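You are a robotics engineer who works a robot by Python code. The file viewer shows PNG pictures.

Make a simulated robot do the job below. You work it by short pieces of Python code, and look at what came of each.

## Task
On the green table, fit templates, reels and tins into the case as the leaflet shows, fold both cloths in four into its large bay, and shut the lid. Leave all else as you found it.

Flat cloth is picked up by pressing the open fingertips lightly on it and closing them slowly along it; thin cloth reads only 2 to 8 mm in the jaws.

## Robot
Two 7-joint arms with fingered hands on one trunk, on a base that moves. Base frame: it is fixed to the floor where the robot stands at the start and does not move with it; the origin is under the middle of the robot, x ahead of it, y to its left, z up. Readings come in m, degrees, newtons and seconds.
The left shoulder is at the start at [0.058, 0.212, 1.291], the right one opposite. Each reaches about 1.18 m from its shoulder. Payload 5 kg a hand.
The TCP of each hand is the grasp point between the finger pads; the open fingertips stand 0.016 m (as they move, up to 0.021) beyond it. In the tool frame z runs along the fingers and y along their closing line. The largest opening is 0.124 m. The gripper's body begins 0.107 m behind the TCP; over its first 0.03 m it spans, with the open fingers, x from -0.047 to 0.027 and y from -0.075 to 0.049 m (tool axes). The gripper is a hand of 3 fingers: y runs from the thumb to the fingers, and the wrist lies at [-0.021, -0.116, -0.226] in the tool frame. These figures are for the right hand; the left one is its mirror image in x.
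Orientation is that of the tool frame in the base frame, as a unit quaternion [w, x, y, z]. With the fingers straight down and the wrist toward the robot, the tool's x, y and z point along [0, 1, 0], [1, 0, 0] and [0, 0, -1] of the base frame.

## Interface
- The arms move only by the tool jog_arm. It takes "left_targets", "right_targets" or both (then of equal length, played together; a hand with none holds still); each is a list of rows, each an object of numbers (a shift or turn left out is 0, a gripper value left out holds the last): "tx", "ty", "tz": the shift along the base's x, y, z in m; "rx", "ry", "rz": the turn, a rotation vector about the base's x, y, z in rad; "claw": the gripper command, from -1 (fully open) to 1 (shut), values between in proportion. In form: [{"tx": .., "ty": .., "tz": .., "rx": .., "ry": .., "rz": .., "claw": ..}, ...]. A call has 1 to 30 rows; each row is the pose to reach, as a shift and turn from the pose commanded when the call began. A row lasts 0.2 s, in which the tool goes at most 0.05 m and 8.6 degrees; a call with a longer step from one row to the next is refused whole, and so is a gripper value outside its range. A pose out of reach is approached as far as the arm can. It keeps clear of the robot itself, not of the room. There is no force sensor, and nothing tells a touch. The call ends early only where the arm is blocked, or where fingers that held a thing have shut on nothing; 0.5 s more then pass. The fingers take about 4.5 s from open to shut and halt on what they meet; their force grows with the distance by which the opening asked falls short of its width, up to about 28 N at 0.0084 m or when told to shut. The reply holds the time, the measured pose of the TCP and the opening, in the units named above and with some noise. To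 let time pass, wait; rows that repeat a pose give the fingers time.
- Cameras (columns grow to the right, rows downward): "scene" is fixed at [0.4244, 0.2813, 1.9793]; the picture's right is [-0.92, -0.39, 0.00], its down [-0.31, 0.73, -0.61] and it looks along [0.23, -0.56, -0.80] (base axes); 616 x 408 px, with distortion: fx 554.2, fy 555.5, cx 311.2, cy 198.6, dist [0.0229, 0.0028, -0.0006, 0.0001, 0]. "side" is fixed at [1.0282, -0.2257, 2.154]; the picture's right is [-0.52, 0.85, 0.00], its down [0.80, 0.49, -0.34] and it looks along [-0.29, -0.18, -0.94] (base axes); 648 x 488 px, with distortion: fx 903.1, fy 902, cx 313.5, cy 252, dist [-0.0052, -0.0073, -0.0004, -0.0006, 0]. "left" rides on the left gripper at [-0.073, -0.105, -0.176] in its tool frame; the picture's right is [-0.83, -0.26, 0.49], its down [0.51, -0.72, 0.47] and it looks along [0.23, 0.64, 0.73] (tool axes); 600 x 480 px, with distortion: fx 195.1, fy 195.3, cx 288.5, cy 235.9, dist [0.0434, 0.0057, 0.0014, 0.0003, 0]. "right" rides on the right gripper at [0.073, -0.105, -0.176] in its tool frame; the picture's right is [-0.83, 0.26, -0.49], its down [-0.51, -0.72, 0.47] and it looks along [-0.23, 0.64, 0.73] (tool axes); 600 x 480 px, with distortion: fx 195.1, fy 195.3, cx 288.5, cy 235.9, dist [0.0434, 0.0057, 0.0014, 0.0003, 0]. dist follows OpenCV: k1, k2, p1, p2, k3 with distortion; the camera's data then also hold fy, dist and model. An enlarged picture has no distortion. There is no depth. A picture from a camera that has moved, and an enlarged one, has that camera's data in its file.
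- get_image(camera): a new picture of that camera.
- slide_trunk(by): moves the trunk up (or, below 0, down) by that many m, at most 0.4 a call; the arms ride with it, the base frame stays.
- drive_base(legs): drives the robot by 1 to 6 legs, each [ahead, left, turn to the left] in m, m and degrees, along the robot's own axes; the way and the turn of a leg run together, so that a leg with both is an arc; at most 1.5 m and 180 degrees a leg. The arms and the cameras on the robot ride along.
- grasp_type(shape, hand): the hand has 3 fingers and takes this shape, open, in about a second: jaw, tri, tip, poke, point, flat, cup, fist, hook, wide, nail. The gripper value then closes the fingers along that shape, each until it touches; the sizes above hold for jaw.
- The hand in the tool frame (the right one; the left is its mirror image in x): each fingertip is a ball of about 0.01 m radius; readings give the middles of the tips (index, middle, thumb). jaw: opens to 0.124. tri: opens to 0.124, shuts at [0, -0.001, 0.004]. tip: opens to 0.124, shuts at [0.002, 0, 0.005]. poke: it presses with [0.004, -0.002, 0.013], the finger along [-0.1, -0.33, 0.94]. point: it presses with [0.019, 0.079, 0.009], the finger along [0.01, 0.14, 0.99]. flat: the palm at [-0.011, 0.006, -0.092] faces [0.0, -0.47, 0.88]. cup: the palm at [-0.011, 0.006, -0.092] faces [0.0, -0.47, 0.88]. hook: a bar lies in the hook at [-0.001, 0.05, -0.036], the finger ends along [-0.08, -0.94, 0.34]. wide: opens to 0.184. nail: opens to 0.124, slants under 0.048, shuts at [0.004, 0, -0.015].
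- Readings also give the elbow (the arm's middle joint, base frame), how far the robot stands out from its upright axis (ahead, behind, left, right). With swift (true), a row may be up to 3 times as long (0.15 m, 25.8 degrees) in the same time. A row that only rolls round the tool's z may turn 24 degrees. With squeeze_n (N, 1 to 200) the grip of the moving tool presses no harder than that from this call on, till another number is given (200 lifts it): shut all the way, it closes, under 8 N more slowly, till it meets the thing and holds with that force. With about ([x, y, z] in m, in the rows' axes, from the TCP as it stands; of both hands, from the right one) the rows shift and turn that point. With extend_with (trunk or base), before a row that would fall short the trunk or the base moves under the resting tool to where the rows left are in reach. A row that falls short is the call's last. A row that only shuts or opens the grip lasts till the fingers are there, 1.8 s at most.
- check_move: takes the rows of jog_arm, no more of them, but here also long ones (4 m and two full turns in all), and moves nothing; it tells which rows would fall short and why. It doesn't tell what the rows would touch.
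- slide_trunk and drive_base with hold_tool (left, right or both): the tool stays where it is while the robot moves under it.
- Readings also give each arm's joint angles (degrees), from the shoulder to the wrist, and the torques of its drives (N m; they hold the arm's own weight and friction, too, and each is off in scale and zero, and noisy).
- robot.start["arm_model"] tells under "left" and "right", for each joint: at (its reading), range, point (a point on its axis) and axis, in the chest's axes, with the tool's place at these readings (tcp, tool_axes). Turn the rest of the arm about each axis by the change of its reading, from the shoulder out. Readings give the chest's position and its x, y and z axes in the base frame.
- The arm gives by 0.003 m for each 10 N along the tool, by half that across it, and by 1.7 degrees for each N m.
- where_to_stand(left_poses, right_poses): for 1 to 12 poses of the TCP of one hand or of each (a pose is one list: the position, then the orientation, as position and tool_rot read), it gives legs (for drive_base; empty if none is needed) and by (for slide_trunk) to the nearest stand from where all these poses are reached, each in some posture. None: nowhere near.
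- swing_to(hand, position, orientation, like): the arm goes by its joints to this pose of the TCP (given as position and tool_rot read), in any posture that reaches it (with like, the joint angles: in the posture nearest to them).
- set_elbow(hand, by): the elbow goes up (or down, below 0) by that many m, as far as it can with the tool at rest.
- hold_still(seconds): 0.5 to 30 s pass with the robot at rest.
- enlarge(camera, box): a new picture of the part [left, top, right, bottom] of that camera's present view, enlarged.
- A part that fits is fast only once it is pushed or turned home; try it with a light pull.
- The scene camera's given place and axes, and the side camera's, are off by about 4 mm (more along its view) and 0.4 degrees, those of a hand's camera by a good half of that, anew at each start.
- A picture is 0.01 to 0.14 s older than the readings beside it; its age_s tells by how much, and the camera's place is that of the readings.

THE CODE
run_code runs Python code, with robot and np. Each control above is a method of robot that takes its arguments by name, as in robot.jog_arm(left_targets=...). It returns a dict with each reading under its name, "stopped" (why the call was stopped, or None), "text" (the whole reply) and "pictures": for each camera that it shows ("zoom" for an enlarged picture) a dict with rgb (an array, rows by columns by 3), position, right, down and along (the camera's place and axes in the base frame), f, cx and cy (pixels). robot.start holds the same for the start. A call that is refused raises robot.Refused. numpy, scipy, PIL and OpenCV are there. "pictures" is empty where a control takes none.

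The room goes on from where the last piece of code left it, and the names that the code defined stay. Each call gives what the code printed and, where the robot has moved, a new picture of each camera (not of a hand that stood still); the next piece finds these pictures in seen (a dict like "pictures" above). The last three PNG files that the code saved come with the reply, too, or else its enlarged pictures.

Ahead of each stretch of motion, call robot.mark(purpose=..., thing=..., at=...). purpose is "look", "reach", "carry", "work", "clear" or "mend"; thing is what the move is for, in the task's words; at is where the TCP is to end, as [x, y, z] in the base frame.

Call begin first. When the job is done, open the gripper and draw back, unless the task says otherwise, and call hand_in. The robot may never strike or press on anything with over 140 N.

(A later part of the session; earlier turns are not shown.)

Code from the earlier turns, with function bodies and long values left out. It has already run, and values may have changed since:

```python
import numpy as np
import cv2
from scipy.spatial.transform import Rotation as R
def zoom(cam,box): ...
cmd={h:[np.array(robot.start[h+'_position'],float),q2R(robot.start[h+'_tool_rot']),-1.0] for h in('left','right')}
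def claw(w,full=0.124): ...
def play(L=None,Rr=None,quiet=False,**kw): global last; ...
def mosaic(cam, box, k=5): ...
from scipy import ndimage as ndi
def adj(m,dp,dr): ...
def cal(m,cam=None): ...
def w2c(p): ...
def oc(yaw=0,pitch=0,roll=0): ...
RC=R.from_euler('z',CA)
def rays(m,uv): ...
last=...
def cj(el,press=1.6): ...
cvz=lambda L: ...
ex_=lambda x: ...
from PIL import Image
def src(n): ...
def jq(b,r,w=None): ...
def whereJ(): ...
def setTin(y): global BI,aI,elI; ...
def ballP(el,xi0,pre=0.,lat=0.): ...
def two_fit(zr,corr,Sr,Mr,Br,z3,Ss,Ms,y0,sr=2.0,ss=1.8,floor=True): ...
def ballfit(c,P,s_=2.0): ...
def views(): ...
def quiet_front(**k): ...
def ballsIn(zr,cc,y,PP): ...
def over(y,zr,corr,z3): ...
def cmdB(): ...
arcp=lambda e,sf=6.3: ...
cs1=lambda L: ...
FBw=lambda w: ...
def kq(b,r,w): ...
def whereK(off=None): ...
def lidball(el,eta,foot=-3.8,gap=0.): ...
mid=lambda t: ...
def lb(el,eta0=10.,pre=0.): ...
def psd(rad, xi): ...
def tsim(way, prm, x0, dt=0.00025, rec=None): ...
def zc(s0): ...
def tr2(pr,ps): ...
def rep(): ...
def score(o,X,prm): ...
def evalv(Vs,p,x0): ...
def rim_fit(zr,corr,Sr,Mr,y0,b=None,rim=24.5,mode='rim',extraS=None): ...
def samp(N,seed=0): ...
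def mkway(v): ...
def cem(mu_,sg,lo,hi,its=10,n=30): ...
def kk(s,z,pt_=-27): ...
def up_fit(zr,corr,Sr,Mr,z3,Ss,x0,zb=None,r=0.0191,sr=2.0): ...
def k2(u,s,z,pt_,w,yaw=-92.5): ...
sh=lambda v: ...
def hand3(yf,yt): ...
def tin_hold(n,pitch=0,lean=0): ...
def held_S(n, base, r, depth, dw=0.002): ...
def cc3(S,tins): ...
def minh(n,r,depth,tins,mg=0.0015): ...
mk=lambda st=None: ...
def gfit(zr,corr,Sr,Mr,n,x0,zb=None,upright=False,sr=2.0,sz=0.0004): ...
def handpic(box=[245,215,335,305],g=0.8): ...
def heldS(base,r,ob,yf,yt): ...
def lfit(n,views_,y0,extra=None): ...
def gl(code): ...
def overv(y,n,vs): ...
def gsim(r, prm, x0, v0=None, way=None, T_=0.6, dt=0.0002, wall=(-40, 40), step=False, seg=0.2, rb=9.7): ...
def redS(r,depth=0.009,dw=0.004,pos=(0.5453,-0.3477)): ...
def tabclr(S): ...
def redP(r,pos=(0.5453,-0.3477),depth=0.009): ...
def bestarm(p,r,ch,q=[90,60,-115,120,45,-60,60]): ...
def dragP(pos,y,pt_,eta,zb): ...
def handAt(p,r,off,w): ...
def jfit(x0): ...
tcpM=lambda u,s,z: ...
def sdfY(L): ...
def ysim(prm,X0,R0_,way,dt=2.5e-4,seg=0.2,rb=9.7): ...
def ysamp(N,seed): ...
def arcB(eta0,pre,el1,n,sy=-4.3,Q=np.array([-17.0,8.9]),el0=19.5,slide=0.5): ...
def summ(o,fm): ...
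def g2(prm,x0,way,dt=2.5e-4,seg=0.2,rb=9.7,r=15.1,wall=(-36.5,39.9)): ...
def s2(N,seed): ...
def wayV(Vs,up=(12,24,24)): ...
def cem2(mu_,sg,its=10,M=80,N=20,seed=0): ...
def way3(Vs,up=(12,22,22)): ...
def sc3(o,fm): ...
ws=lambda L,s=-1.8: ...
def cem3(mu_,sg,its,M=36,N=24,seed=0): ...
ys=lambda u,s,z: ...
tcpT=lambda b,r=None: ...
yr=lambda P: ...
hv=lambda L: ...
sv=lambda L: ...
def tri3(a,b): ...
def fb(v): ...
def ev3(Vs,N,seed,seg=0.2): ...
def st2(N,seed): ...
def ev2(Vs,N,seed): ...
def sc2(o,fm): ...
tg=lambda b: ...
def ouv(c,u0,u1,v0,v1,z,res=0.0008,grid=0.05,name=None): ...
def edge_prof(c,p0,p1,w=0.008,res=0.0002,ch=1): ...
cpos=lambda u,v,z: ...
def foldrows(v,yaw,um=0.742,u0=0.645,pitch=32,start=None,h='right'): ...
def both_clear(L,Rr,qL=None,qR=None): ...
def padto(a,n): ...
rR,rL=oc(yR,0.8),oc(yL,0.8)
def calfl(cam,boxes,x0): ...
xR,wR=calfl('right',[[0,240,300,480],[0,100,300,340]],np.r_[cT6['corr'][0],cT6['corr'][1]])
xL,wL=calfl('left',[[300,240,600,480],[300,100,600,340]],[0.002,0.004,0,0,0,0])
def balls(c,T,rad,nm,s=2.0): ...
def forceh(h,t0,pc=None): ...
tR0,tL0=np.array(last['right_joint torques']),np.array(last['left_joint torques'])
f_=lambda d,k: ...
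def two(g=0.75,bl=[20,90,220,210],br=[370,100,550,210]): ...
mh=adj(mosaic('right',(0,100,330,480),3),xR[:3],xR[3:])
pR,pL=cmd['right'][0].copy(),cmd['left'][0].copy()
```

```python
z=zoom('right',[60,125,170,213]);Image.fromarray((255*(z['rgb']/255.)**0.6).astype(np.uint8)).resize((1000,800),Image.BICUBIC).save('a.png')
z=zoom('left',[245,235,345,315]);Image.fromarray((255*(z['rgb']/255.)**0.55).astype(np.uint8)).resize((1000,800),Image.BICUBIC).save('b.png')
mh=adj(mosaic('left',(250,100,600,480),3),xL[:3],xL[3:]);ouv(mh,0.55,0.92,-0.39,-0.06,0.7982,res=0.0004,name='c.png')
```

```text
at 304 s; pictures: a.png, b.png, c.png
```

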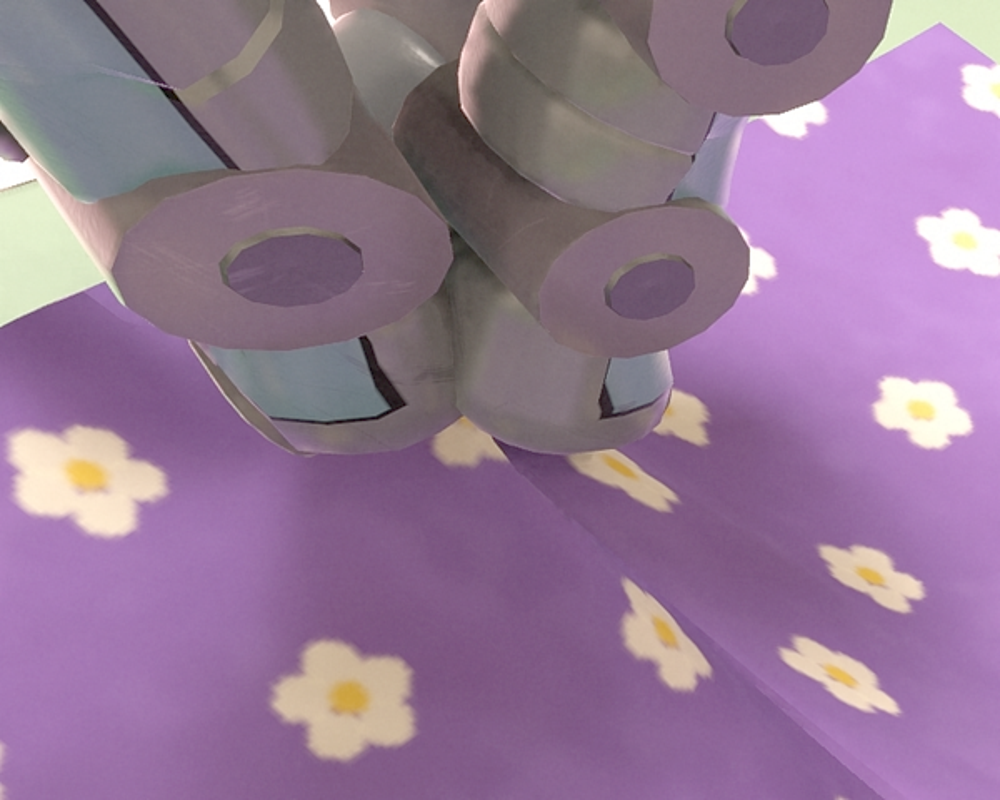

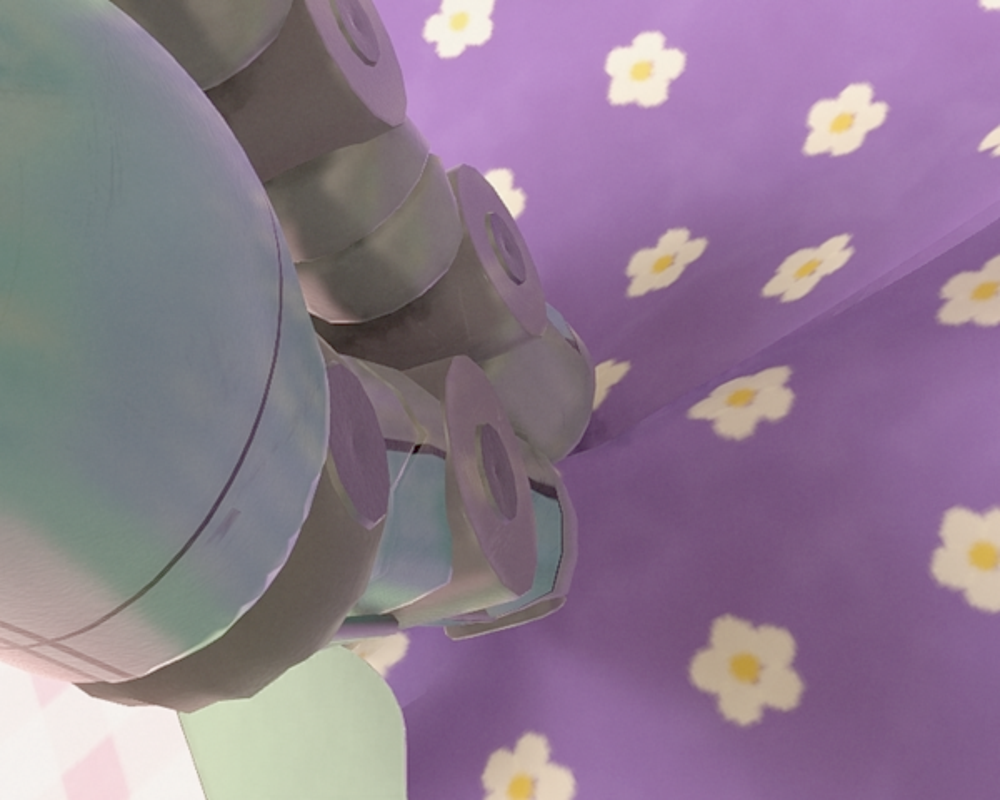

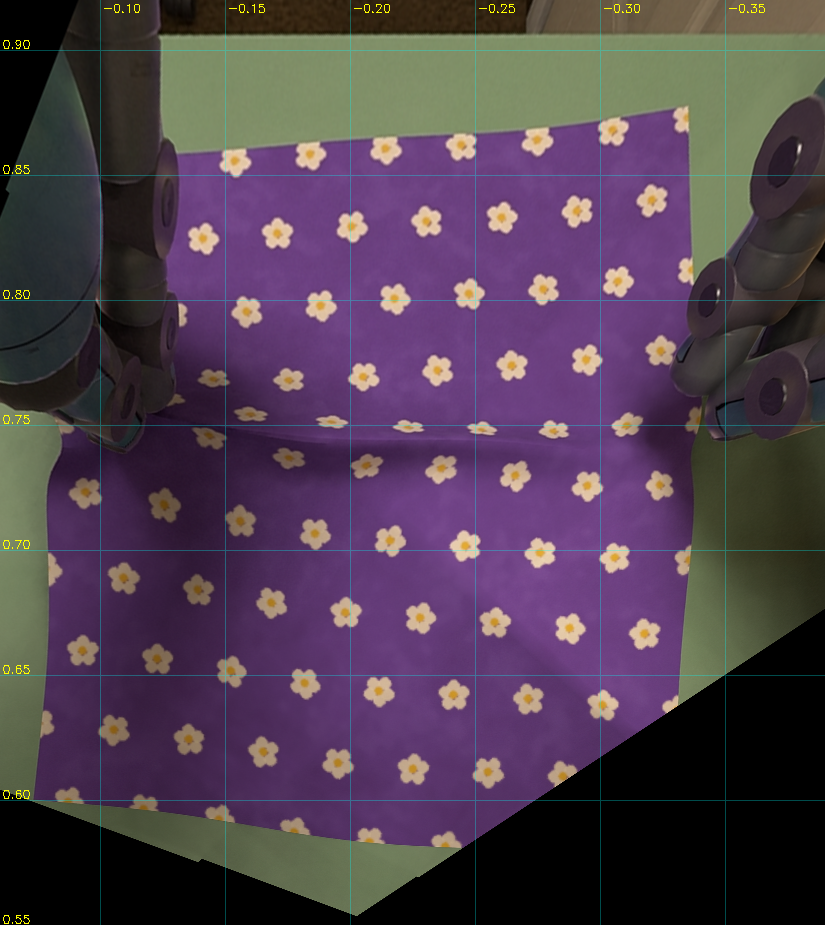

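```python
def ycent(m):
    im=m['rgb'].astype(np.float32);r,g,b=im[...,0],im[...,1],im[...,2];k=(b<0.5*r)&(g>0.6*r)&(g<0.92*r)&(r>80)
    hsv=cv2.cvtColor(m['rgb'],cv2.COLOR_RGB2HSV);pur=(hsv[...,0]>125)&(hsv[...,0]<165)&(hsv[...,1]>60);near=ndi.uniform_filter(pur.astype(np.float32),61)>0.3
    lab,n=ndi.label(k&near);out=[]
    for i,sl in enumerate(ndi.find_objects(lab)):
        kk=lab[sl]==i+1
        if 4<=kk.sum()<1500: cy,cx=ndi.center_of_mass(kk);out.append((cx+sl[1].start,cy+sl[0].start))
    return np.array(out)
def stereo(a,b,zr=(0.794,0.86),tol=0.0009):
    A,B=ycent(a),ycent(b);Da,Db=rays(a,A),rays(b,B);Da/=np.linalg.norm(Da,axis=1)[:,None];Db/=np.linalg.norm(Db,axis=1)[:,None];pa,pb=np.array(a['position']),np.array(b['position']);w=pa-pb;out=[]
    for i,d in enumerate(Da):
        c=Db@d;ta=(c*(Db@w)-d@w)/(1-c*c);tb=((Db@w)-c*(d@w))/(1-c*c);Xa=pa+ta[:,None]*d;Xb=pb+tb[:,None]*Db;e=np.linalg.norm(Xa-Xb,axis=1);X=(Xa+Xb)/2
        for j in np.where((e<tol)&(X[:,2]>zr[0])&(X[:,2]<zr[1]))[0]: out.append((*w2c(X[j]),e[j],i,j))
    return np.array(out)
mR=adj(mosaic('right',(0,120,330,480),4),xR[:3],xR[3:]);mL=adj(mosaic('left',(270,120,600,480),4),xL[:3],xL[3:])
St=stereo(mR,mL,tol=0.0015);St=St[np.lexsort((St[:,2],St[:,4]))]
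keep=[];[keep.append(r) for r in St if not keep or keep[-1][4]!=r[4]];K_=np.array(keep)
K_=K_[(K_[:,0]>0.66)&(K_[:,0]<0.81)];K_=K_[np.lexsort((K_[:,0],np.round(K_[:,1]/0.03)))]
print(np.c_[K_[:,:2]*1e3,(K_[:,2]-0.7975)*1e3,K_[:,3]*1e3].round(1))
```

```text
[[ 667.1 -319.3   -2.     0.1]
 [ 727.4 -325.4   -1.8    0.1]
 [ 669.3 -288.8   -1.5    0.2]
 [ 697.9 -307.2   -1.8    0. ]
 [ 726.6 -295.6   -0.7    0.1]
 [ 751.1 -311.6   -1.2    0.1]
 [ 777.8 -295.5   -1.5    0.3]
 [ 809.6 -308.4   -1.5    0.4]
 [ 671.7 -258.4   -1.3    0.1]
 [ 699.7 -276.8   -1.3    0. ]
 [ 729.7 -265.6    1.6    0.1]
 [ 748.1 -281.5    0.2    0.2]
 [ 775.5 -265.4   -1.4    0.3]
 [ 806.6 -278.3   -1.8    0.3]
 [ 673.4 -228.3   -1.2    0.1]
 [ 702.5 -246.6   -1.2    0.1]
 [ 730.9 -235.2    5.1    0.1]
 [ 746.5 -251.3    4.1    0.2]
 [ 773.5 -235.3   -1.4    0.2]
 [ 804.6 -248.1   -1.5    0.2]
 [ 675.5 -198.1   -0.9    0.1]
 [ 704.5 -216.2   -1.     0. ]
 [ 730.2 -205.1    9.     0.1]
 [ 744.9 -221.2    8.8    0.2]
 [ 770.5 -205.3   -0.7    0.2]
 [ 802.5 -218.    -1.4    0.4]
 [ 679.3 -168.3   -0.5    0.1]
 [ 707.3 -185.9   -0.7    0. ]
 [ 730.6 -175.2   13.8    0.1]
 [ 743.7 -191.2   14.9    0.2]
 [ 767.9 -175.3    1.2    0.2]
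 [ 799.4 -188.2   -1.1    0.4]
 [ 684.5 -138.7   -0.4    0. ]
 [ 711.8 -155.9    0.4    0. ]
 [ 736.3 -145.8   19.1    0.1]
 [ 743.6 -161.    19.9    0.2]
 [ 752.7 -161.9   58.2    0.4]
 [ 766.5 -145.5    3.9    0.2]
 [ 774.6 -148.9   58.2    0.6]
 [ 796.7 -158.5   -0.6    0.3]
 [ 796.8 -158.4   58.7    0.1]
 [ 688.7 -109.6    1.8    0. ]
 [ 716.2 -126.6    6.     0. ]
 [ 717.5  -98.8   14.5    0.1]]
at 304 s; pictures: 1217_zoom.png, 1218_zoom.png, 1219_zoom.png
```

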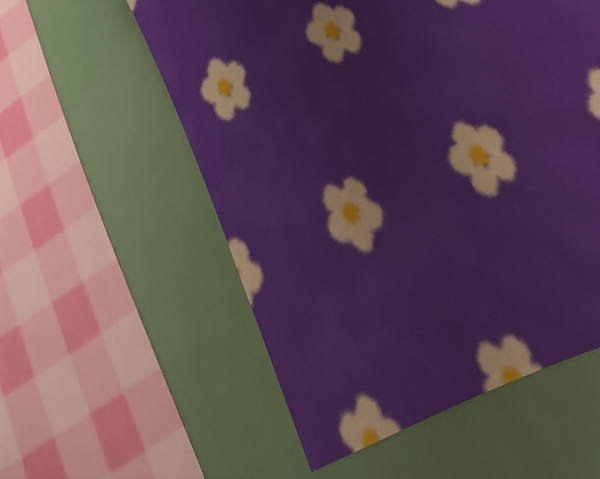

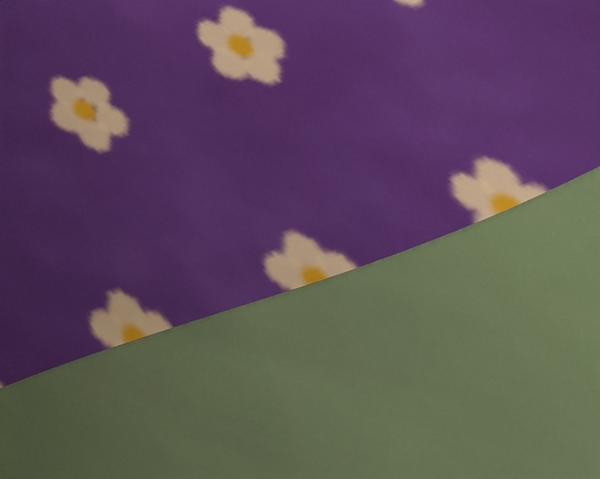

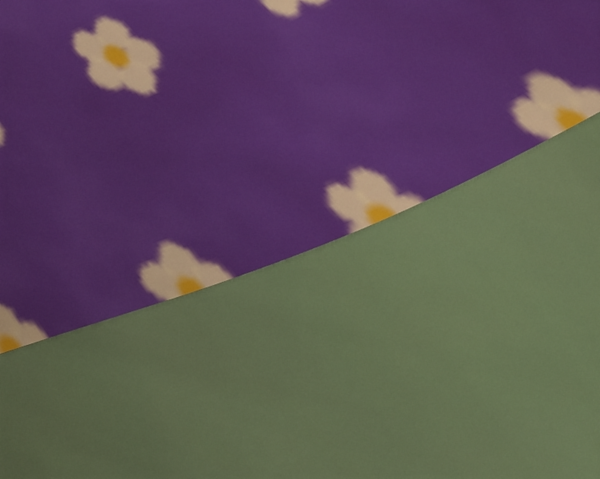

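```python
pR,pL=cmd['right'][0].copy(),cmd['left'][0].copy();wP=0.056
rR2,rL2=oc(4,-1.6),oc(-9,-1.6)
tR=pR+RC.apply([-0.008,0.006,-0.012]);tL=pL+RC.apply([-0.004,0.002,-0.012])
robot.mark(purpose='mend',thing='purple cloth',at=[float(x) for x in tR])
lin=lambda a,b,r0_,r1_,c,n:[[a+(b-a)*k,R.from_rotvec((r1_*r0_.inv()).as_rotvec()*k)*r0_,c] for k in np.arange(1,n+1)/n]
res=play(lin(pL,tL,rL,rL2,claw(wP),9),lin(pR,tR,rR,rR2,claw(wP),9))
print(last['right_fingertips'],last['left_fingertips'])
zoom('right',[20,90,220,210])
mR=adj(mosaic('right',(0,120,330,480),4),xR[:3],xR[3:]);mL=adj(mosaic('left',(270,120,600,480),4),xL[:3],xL[3:])
ouv(mR,0.55,0.92,-0.39,-0.06,0.7965,res=0.0004,name='a.png');ouv(mL,0.55,0.92,-0.39,-0.06,0.7965,res=0.0004,name='b.png')
```

```text
left pos [ 0.7387 -0.075   0.8342] err [ 0.0009 -0.0013 -0.0006] rot err [ 0.2 -0.   0.1] open 0.0525 elbow [0.509, 0.383, 1.111] q [67.3, -1.9, -88.2, 76.8, 19.4, -76.7, 80.3]
right pos [ 0.7525 -0.2645  0.8358] err [ 0.0002 -0.0003 -0.0022] rot err [-0.  -0.3  0.1] open 0.0556 elbow [0.29, -0.4289, 1.3069] q [85.1, 70.5, -110.2, 93.0, 50.6, -21.8, 43.9]
t 306.3 stopped None
[[0.0083, 0.0378, 0.0042], [-0.0156, 0.0387, 0.0047], [-0.0014, -0.039, 0.0026]] [[-0.0088, 0.0367, 0.0051], [0.015, 0.0383, 0.0054], [0.0004, -0.0395, 0.0037]]
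at 306 s; pictures: scene, right, left, side, a.png, b.png
```

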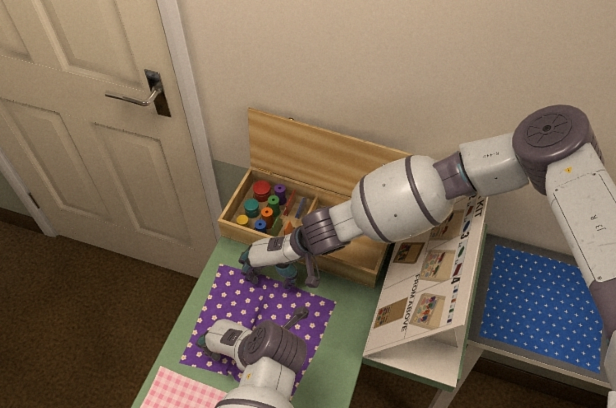

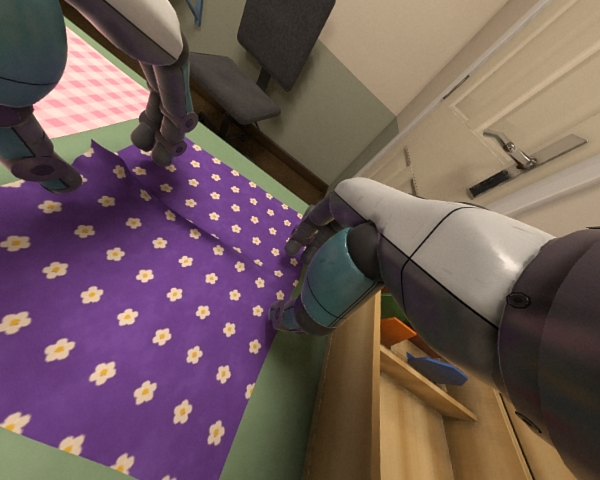

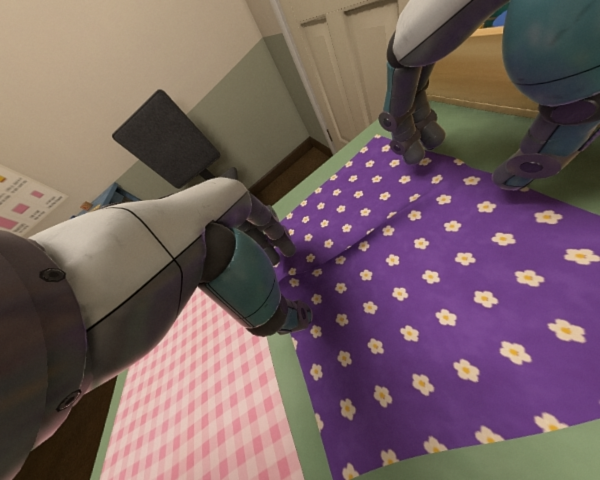

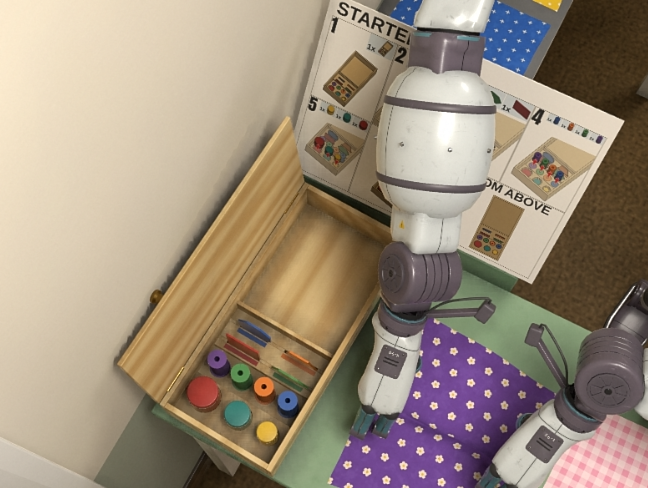

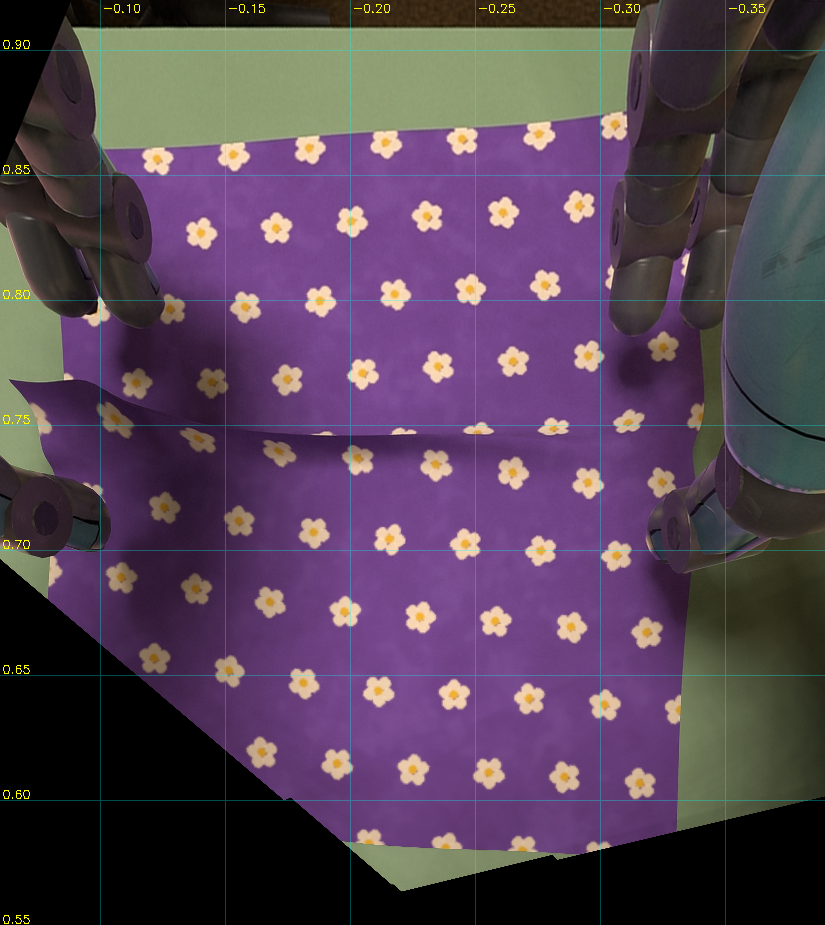

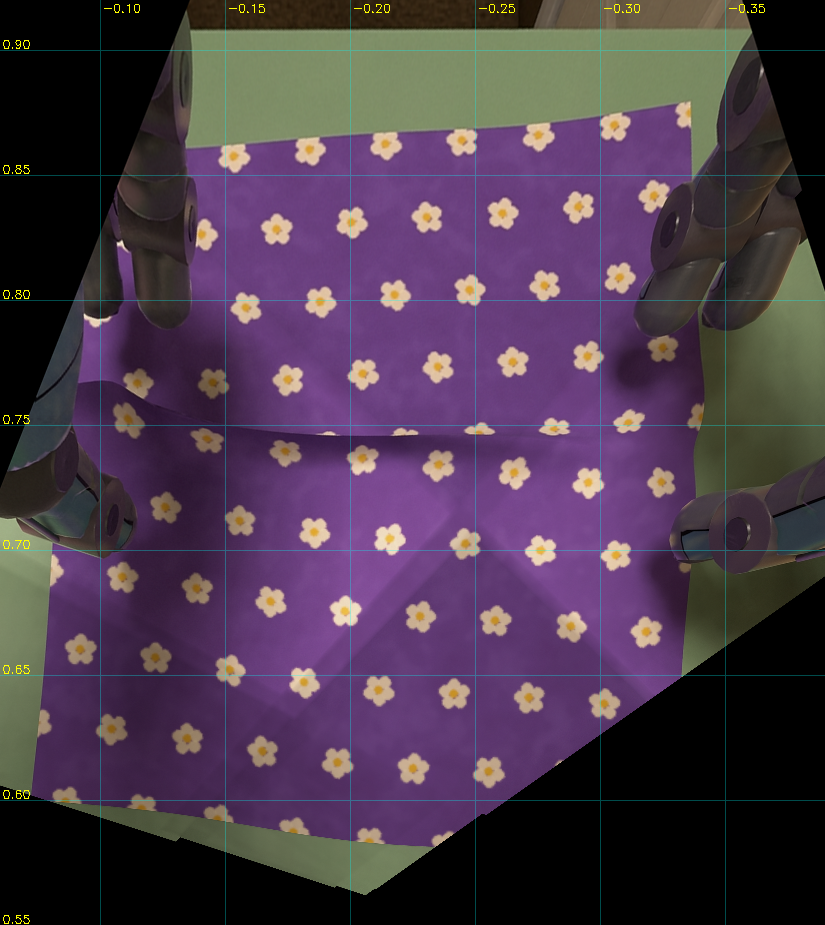

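```python
two(0.7,[70,125,200,229],[280,190,440,318])
St=stereo(mR,mL,tol=0.0008,zr=(0.793,0.83));St=St[np.lexsort((St[:,2],St[:,4]))]
keep=[];[keep.append(r) for r in St if not keep or keep[-1][4]!=r[4]];K_=np.array(keep)
K_=K_[(K_[:,0]>0.69)&(K_[:,0]<0.79)];K_=K_[np.argsort(K_[:,1])]
print(np.c_[K_[:,:2]*1e3,(K_[:,2]-0.7975)*1e3,K_[:,3]*1e3].round(1))
z=cal(zoom('scene',[200,270,300,370]),'scene');Image.fromarray(z['rgb']).resize((1232,822),Image.BICUBIC).save('c.png')
```

```text
[[ 753.7 -340.4   -1.6    0.1]
 [ 781.5 -325.1   -1.4    0.1]
 [ 727.6 -324.7   -1.4    0. ]
 [ 751.2 -311.    -0.8    0. ]
 [ 698.4 -306.6   -1.7    0.1]
 [ 778.  -295.    -1.3    0.1]
 [ 727.1 -295.    -0.8    0. ]
 [ 748.2 -281.1   -0.3    0.1]
 [ 700.  -276.1   -1.1    0.1]
 [ 775.7 -265.    -1.2    0.1]
 [ 730.2 -264.7    0.7    0. ]
 [ 746.4 -250.8    0.6    0.1]
 [ 702.7 -245.9   -1.     0.1]
 [ 773.6 -235.    -1.     0.1]
 [ 732.5 -234.3    2.4    0. ]
 [ 704.5 -215.6   -0.6    0.1]
 [ 770.7 -204.8   -0.7    0.2]
 [ 734.1 -204.     3.9    0. ]
 [ 707.  -185.4   -0.3    0. ]
 [ 767.9 -174.9   -0.3    0.1]
 [ 735.4 -173.9    6.4    0. ]
 [ 711.4 -155.7   -0.     0.1]
 [ 766.5 -145.     0.1    0.1]
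 [ 739.  -144.     8.4    0. ]
 [ 716.7 -126.2    0.2    0. ]
 [ 743.8 -115.2   12.6    0.1]
 [ 766.1 -115.1    0.2    0.1]]
at 306 s; pictures: a.png, b.png, c.png
```

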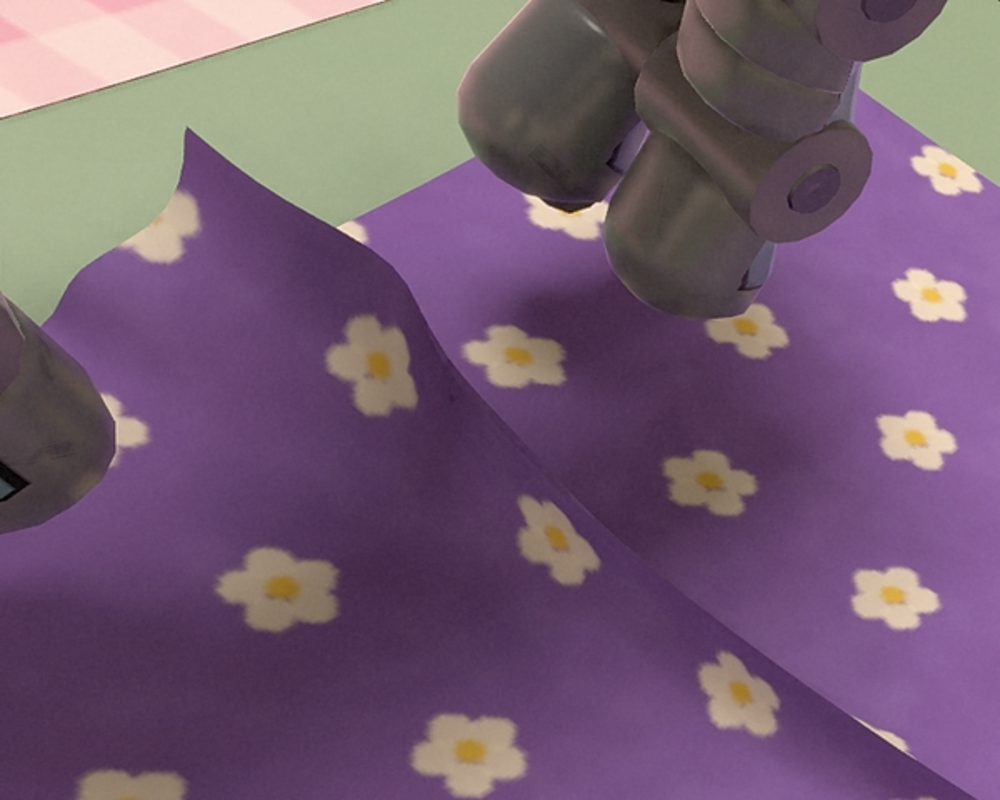

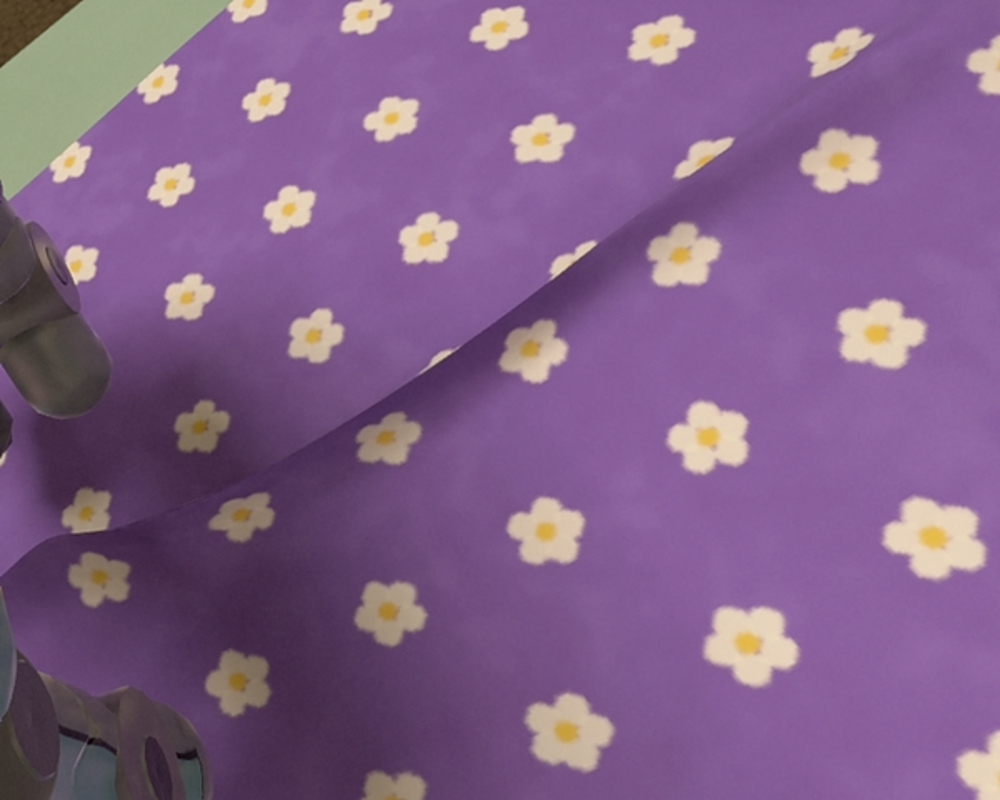

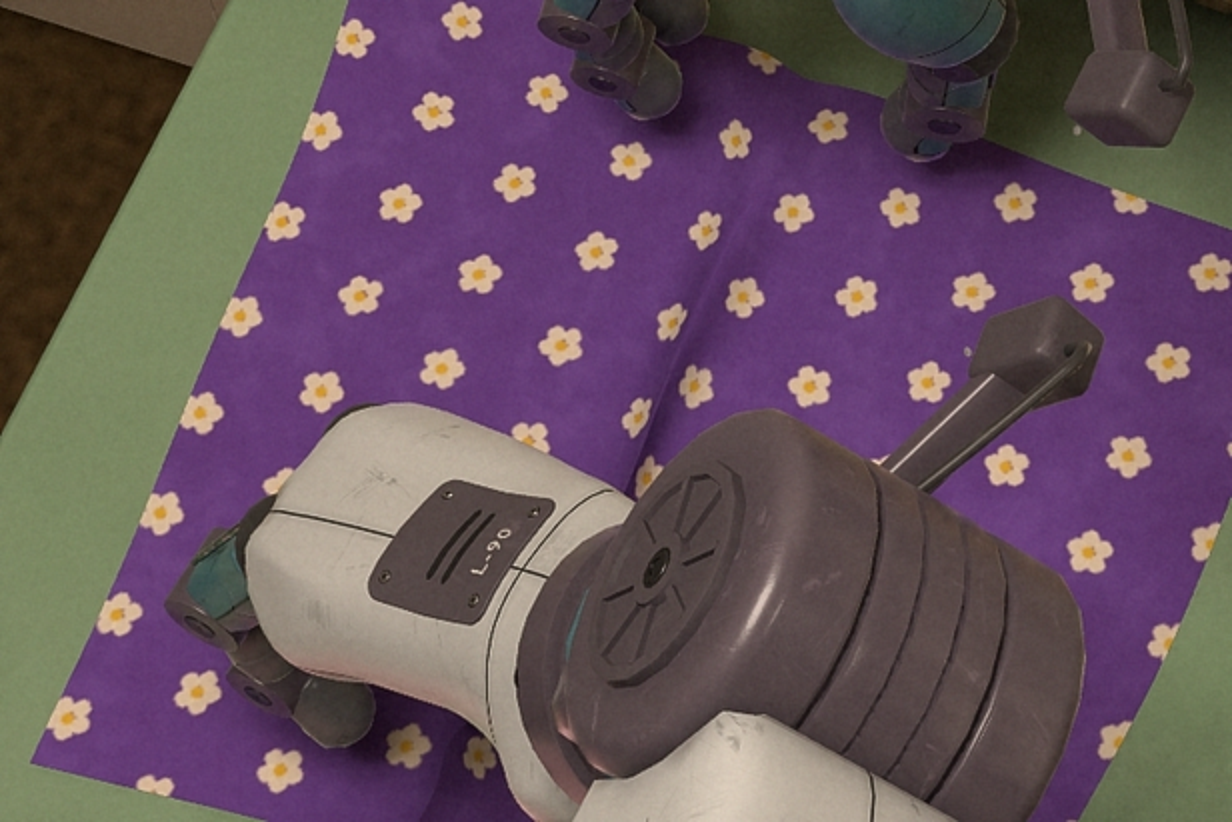

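```python
tR0,tL0=np.array(last['right_joint torques']),np.array(last['left_joint torques'])
pR,pL=cmd['right'][0].copy(),cmd['left'][0].copy()
oR=np.array([-0.0008,-0.0032,0])+[0.0003,-0.0002,0];oL=np.array([0.0055,0.0026,0])+[0.0006,-0.0012,0]
rR3,rL3=oc(4,-1.3),oc(-9,-1.3)
tR=cpos(0.7290,-0.312,0.8155)-oR;tL=cpos(0.7315,-0.113,0.8130)-oL
robot.mark(purpose='reach',thing='purple cloth',at=[float(x) for x in tR])
g_=lambda a,b,k:np.r_[a[:2]+(b-a)[:2]*min(1,k*2.2),a[2]+(b-a)[2]*k]
ks=(0.2,0.45,0.7,0.88,1)
res=play([[g_(pL,tL,k),rL3,claw(0.052)] for k in ks],[[g_(pR,tR,k),rR3,claw(0.060)] for k in ks])
forceh('right',tR0);forceh('left',tL0);print(last['right_fingertips'],last['left_fingertips'])
zoom('right',[20,90,220,210]);two(0.7,[30,110,210,230],[380,100,560,220])
```

```text
left pos [ 0.7306 -0.0698  0.8161] err [-0.0005 -0.0016  0.0031] rot err [-0.2  0.6  0.2] open 0.0514 elbow [0.5028, 0.3862, 1.1009] q [65.7, -1.5, -88.3, 76.4, 18.9, -75.7, 80.4]
right pos [ 0.7472 -0.2615  0.8176] err [-0.0005  0.0007  0.0021] rot err [-0.3  0.3 -0.3] open 0.0598 elbow [0.2961, -0.4249, 1.2981] q [82.9, 69.4, -109.6, 91.8, 48.9, -21.9, 45.8]
t 307.8 stopped None
right force on hand (u,v,z) [ 0.3 -1.   9.9] res [ 0.3  0.2 -0.8  0.3 -0.2  0.1 -0. ]
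left force on hand (u,v,z) [-0.9 -0.8  5.7] res [ 0.6  0.2  1.2 -0.5  0.3  0.1 -0.2]
[[0.008, 0.0402, 0.0048], [-0.0158, 0.0397, 0.0054], [-0.0008, -0.041, 0.0046]] [[-0.0091, 0.0355, 0.0047], [0.0143, 0.0361, 0.0047], [0.0002, -0.0362, 0.003]]
at 308 s; pictures: scene, right, left, side, a.png, b.png
```

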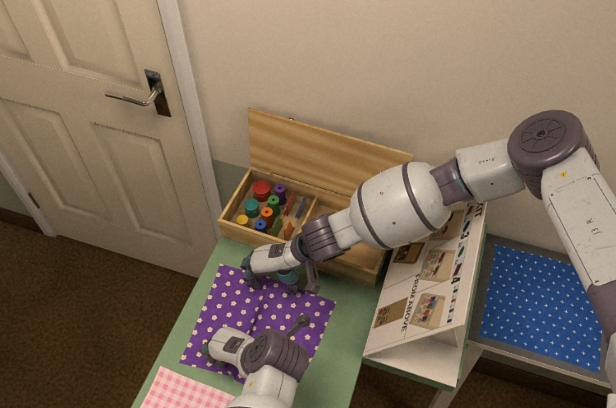

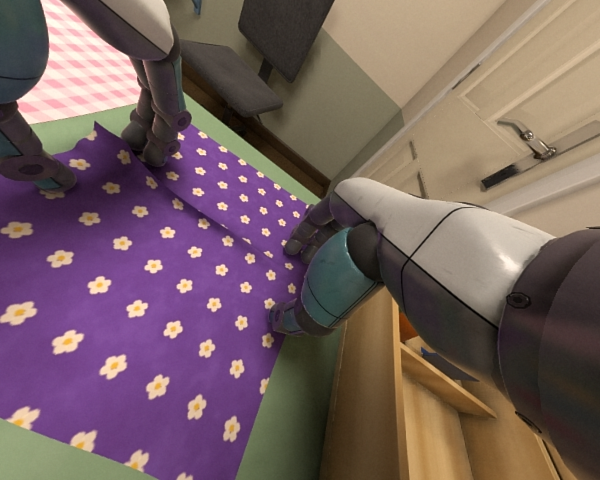

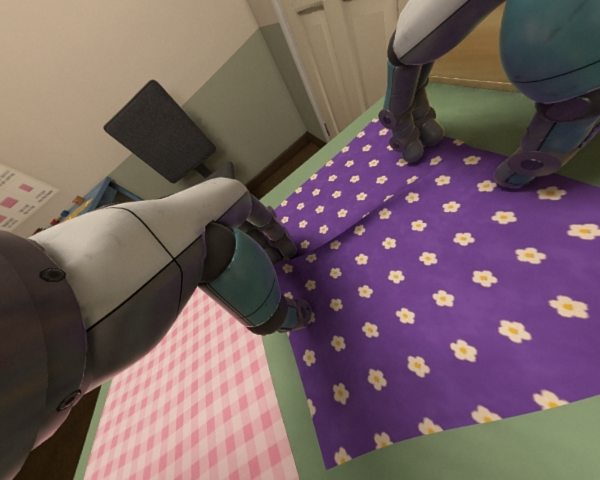

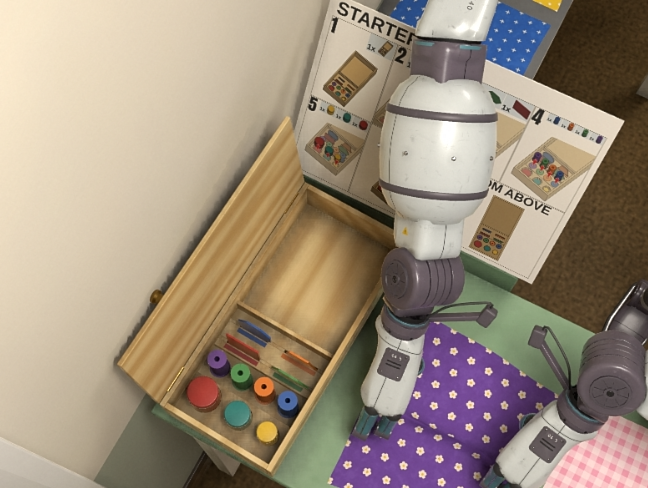

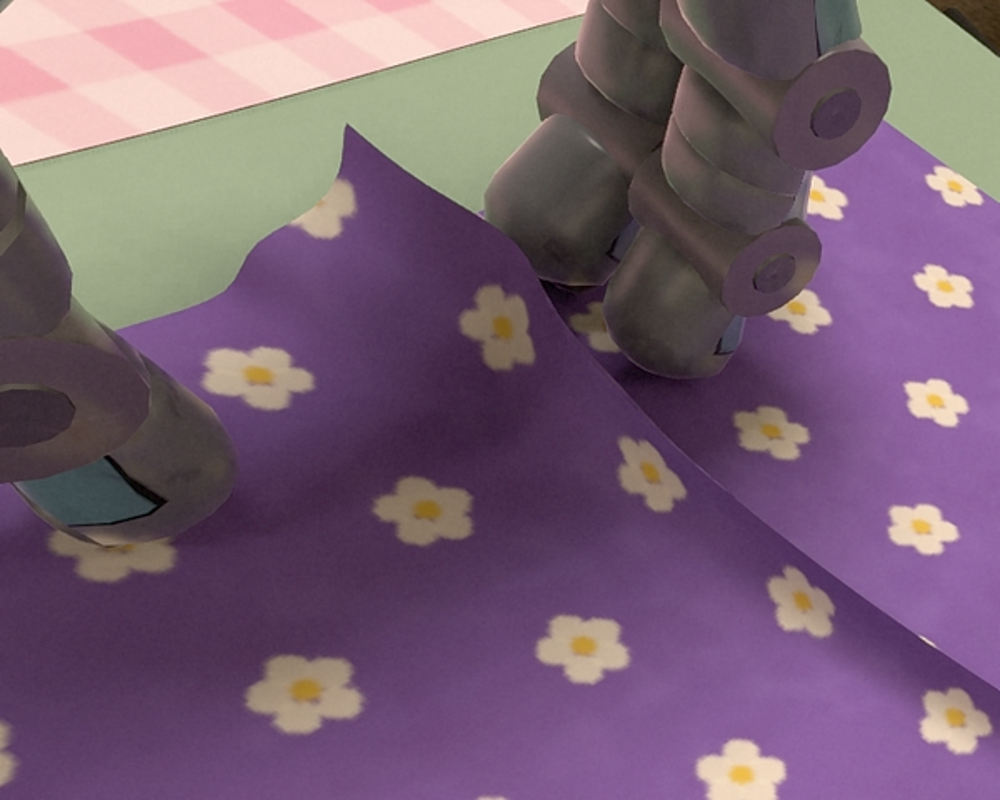

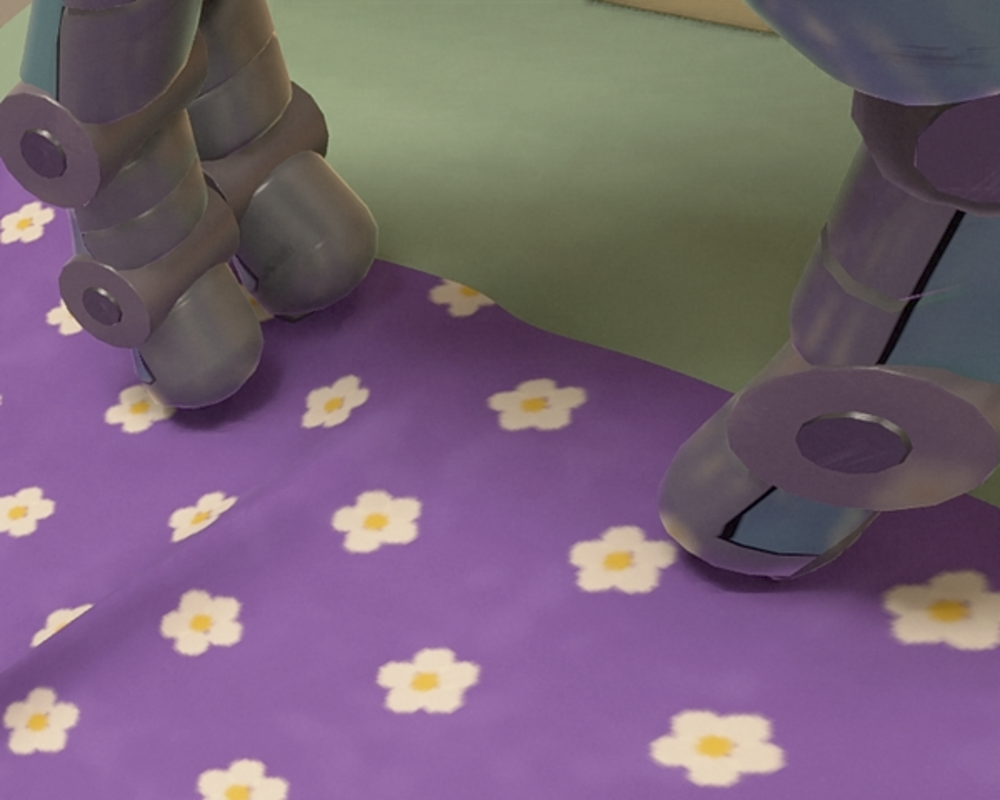

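```python
rR4,rL4=oc(4,0.4),oc(-9,-0.1)
pR,pL=cmd['right'][0].copy(),cmd['left'][0].copy()
res=play([[pL,rL4,claw(0.052)]],[[pR,rR4,claw(0.060)]])
forceh('right',tR0);forceh('left',tL0);print(last['right_fingertips'],last['left_fingertips'])
```

```text
left pos [ 0.7309 -0.0695  0.8152] err [-0.0002 -0.0013  0.0022] rot err [-0.1  0.2  0.2] open 0.0514 elbow [0.5031, 0.3851, 1.1009] q [65.8, -1.6, -87.9, 76.0, 19.8, -75.8, 79.8]
right pos [ 0.7473 -0.2613  0.8171] err [-0.0004  0.0009  0.0016] rot err [ 0.1 -0.5  0.3] open 0.0605 elbow [0.2991, -0.4239, 1.3001] q [84.2, 69.1, -110.8, 91.4, 52.2, -21.8, 42.9]
t 308.6 stopped None
right force on hand (u,v,z) [ 1.4 -0.1  5.9] res [ 0.4 -0.2 -0.4 -0.1  0.1 -0.  -0.1]
left force on hand (u,v,z) [ 1.4 -0.4  4.9] res [ 0.9  0.5  1.9 -0.7  0.5  0.1  0.1]
[[0.008, 0.0402, 0.0048], [-0.0162, 0.0396, 0.004], [0.0016, -0.0408, 0.0038]] [[-0.0091, 0.0355, 0.0047], [0.0152, 0.0345, 0.0049], [-0.0005, -0.0377, 0.0047]]
at 309 s; pictures: scene, side
```

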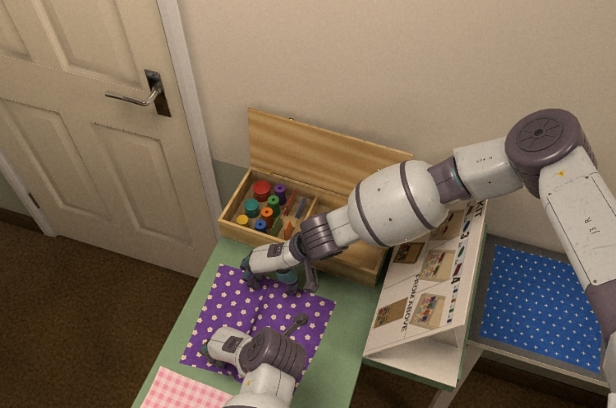

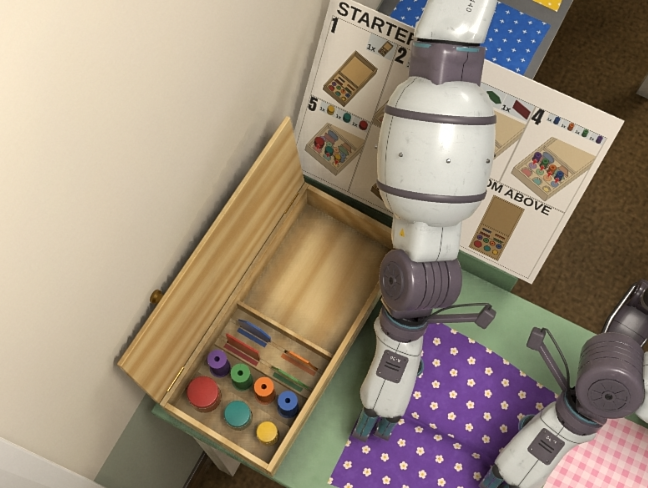

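```python
robot.mark(purpose='work',thing='purple cloth',at=[float(x) for x in pR])
res=play([[pL,rL4,claw(0.016)]],[[pR,rR4,claw(0.016)]])
forceh('right',tR0);forceh('left',tL0);print(last['right_fingertips'],last['left_fingertips'])
zoom('right',[20,90,220,210]);two(0.7,[30,110,210,230],[380,100,560,220])
```

```text
left pos [ 0.7319 -0.0688  0.814 ] err [ 0.0008 -0.0006  0.001 ] rot err [-0.2  0.1  0.2] open 0.0119 elbow [0.5029, 0.3861, 1.0998] q [65.8, -1.5, -88.0, 76.1, 19.6, -75.7, 79.9]
right pos [ 0.7474 -0.2614  0.8155] err [-0.0003  0.0008  0.    ] rot err [ 0.1 -0.1  0.3] open 0.015 elbow [0.2998, -0.423, 1.3] q [84.2, 69.0, -110.9, 91.3, 52.5, -21.9, 42.6]
t 310.3 stopped None
right force on hand (u,v,z) [0.2 1.5 2.4] res [-0.1  0.   0.1 -0.   0.   0.  -0. ]
left force on hand (u,v,z) [ 1.4 -2.1 -0.9] res [0.1 1.4 0.7 0.4 0.2 0.2 0.1]
[[0.0082, 0.0114, 0.0026], [-0.0149, 0.0118, 0.0024], [0.0007, -0.0093, 0.0008]] [[-0.0083, 0.01, 0.0029], [0.0149, 0.0145, 0.0029], [-0.0004, -0.0113, 0.0018]]
at 311 s; pictures: scene, right, left, side, a.png, b.png
```

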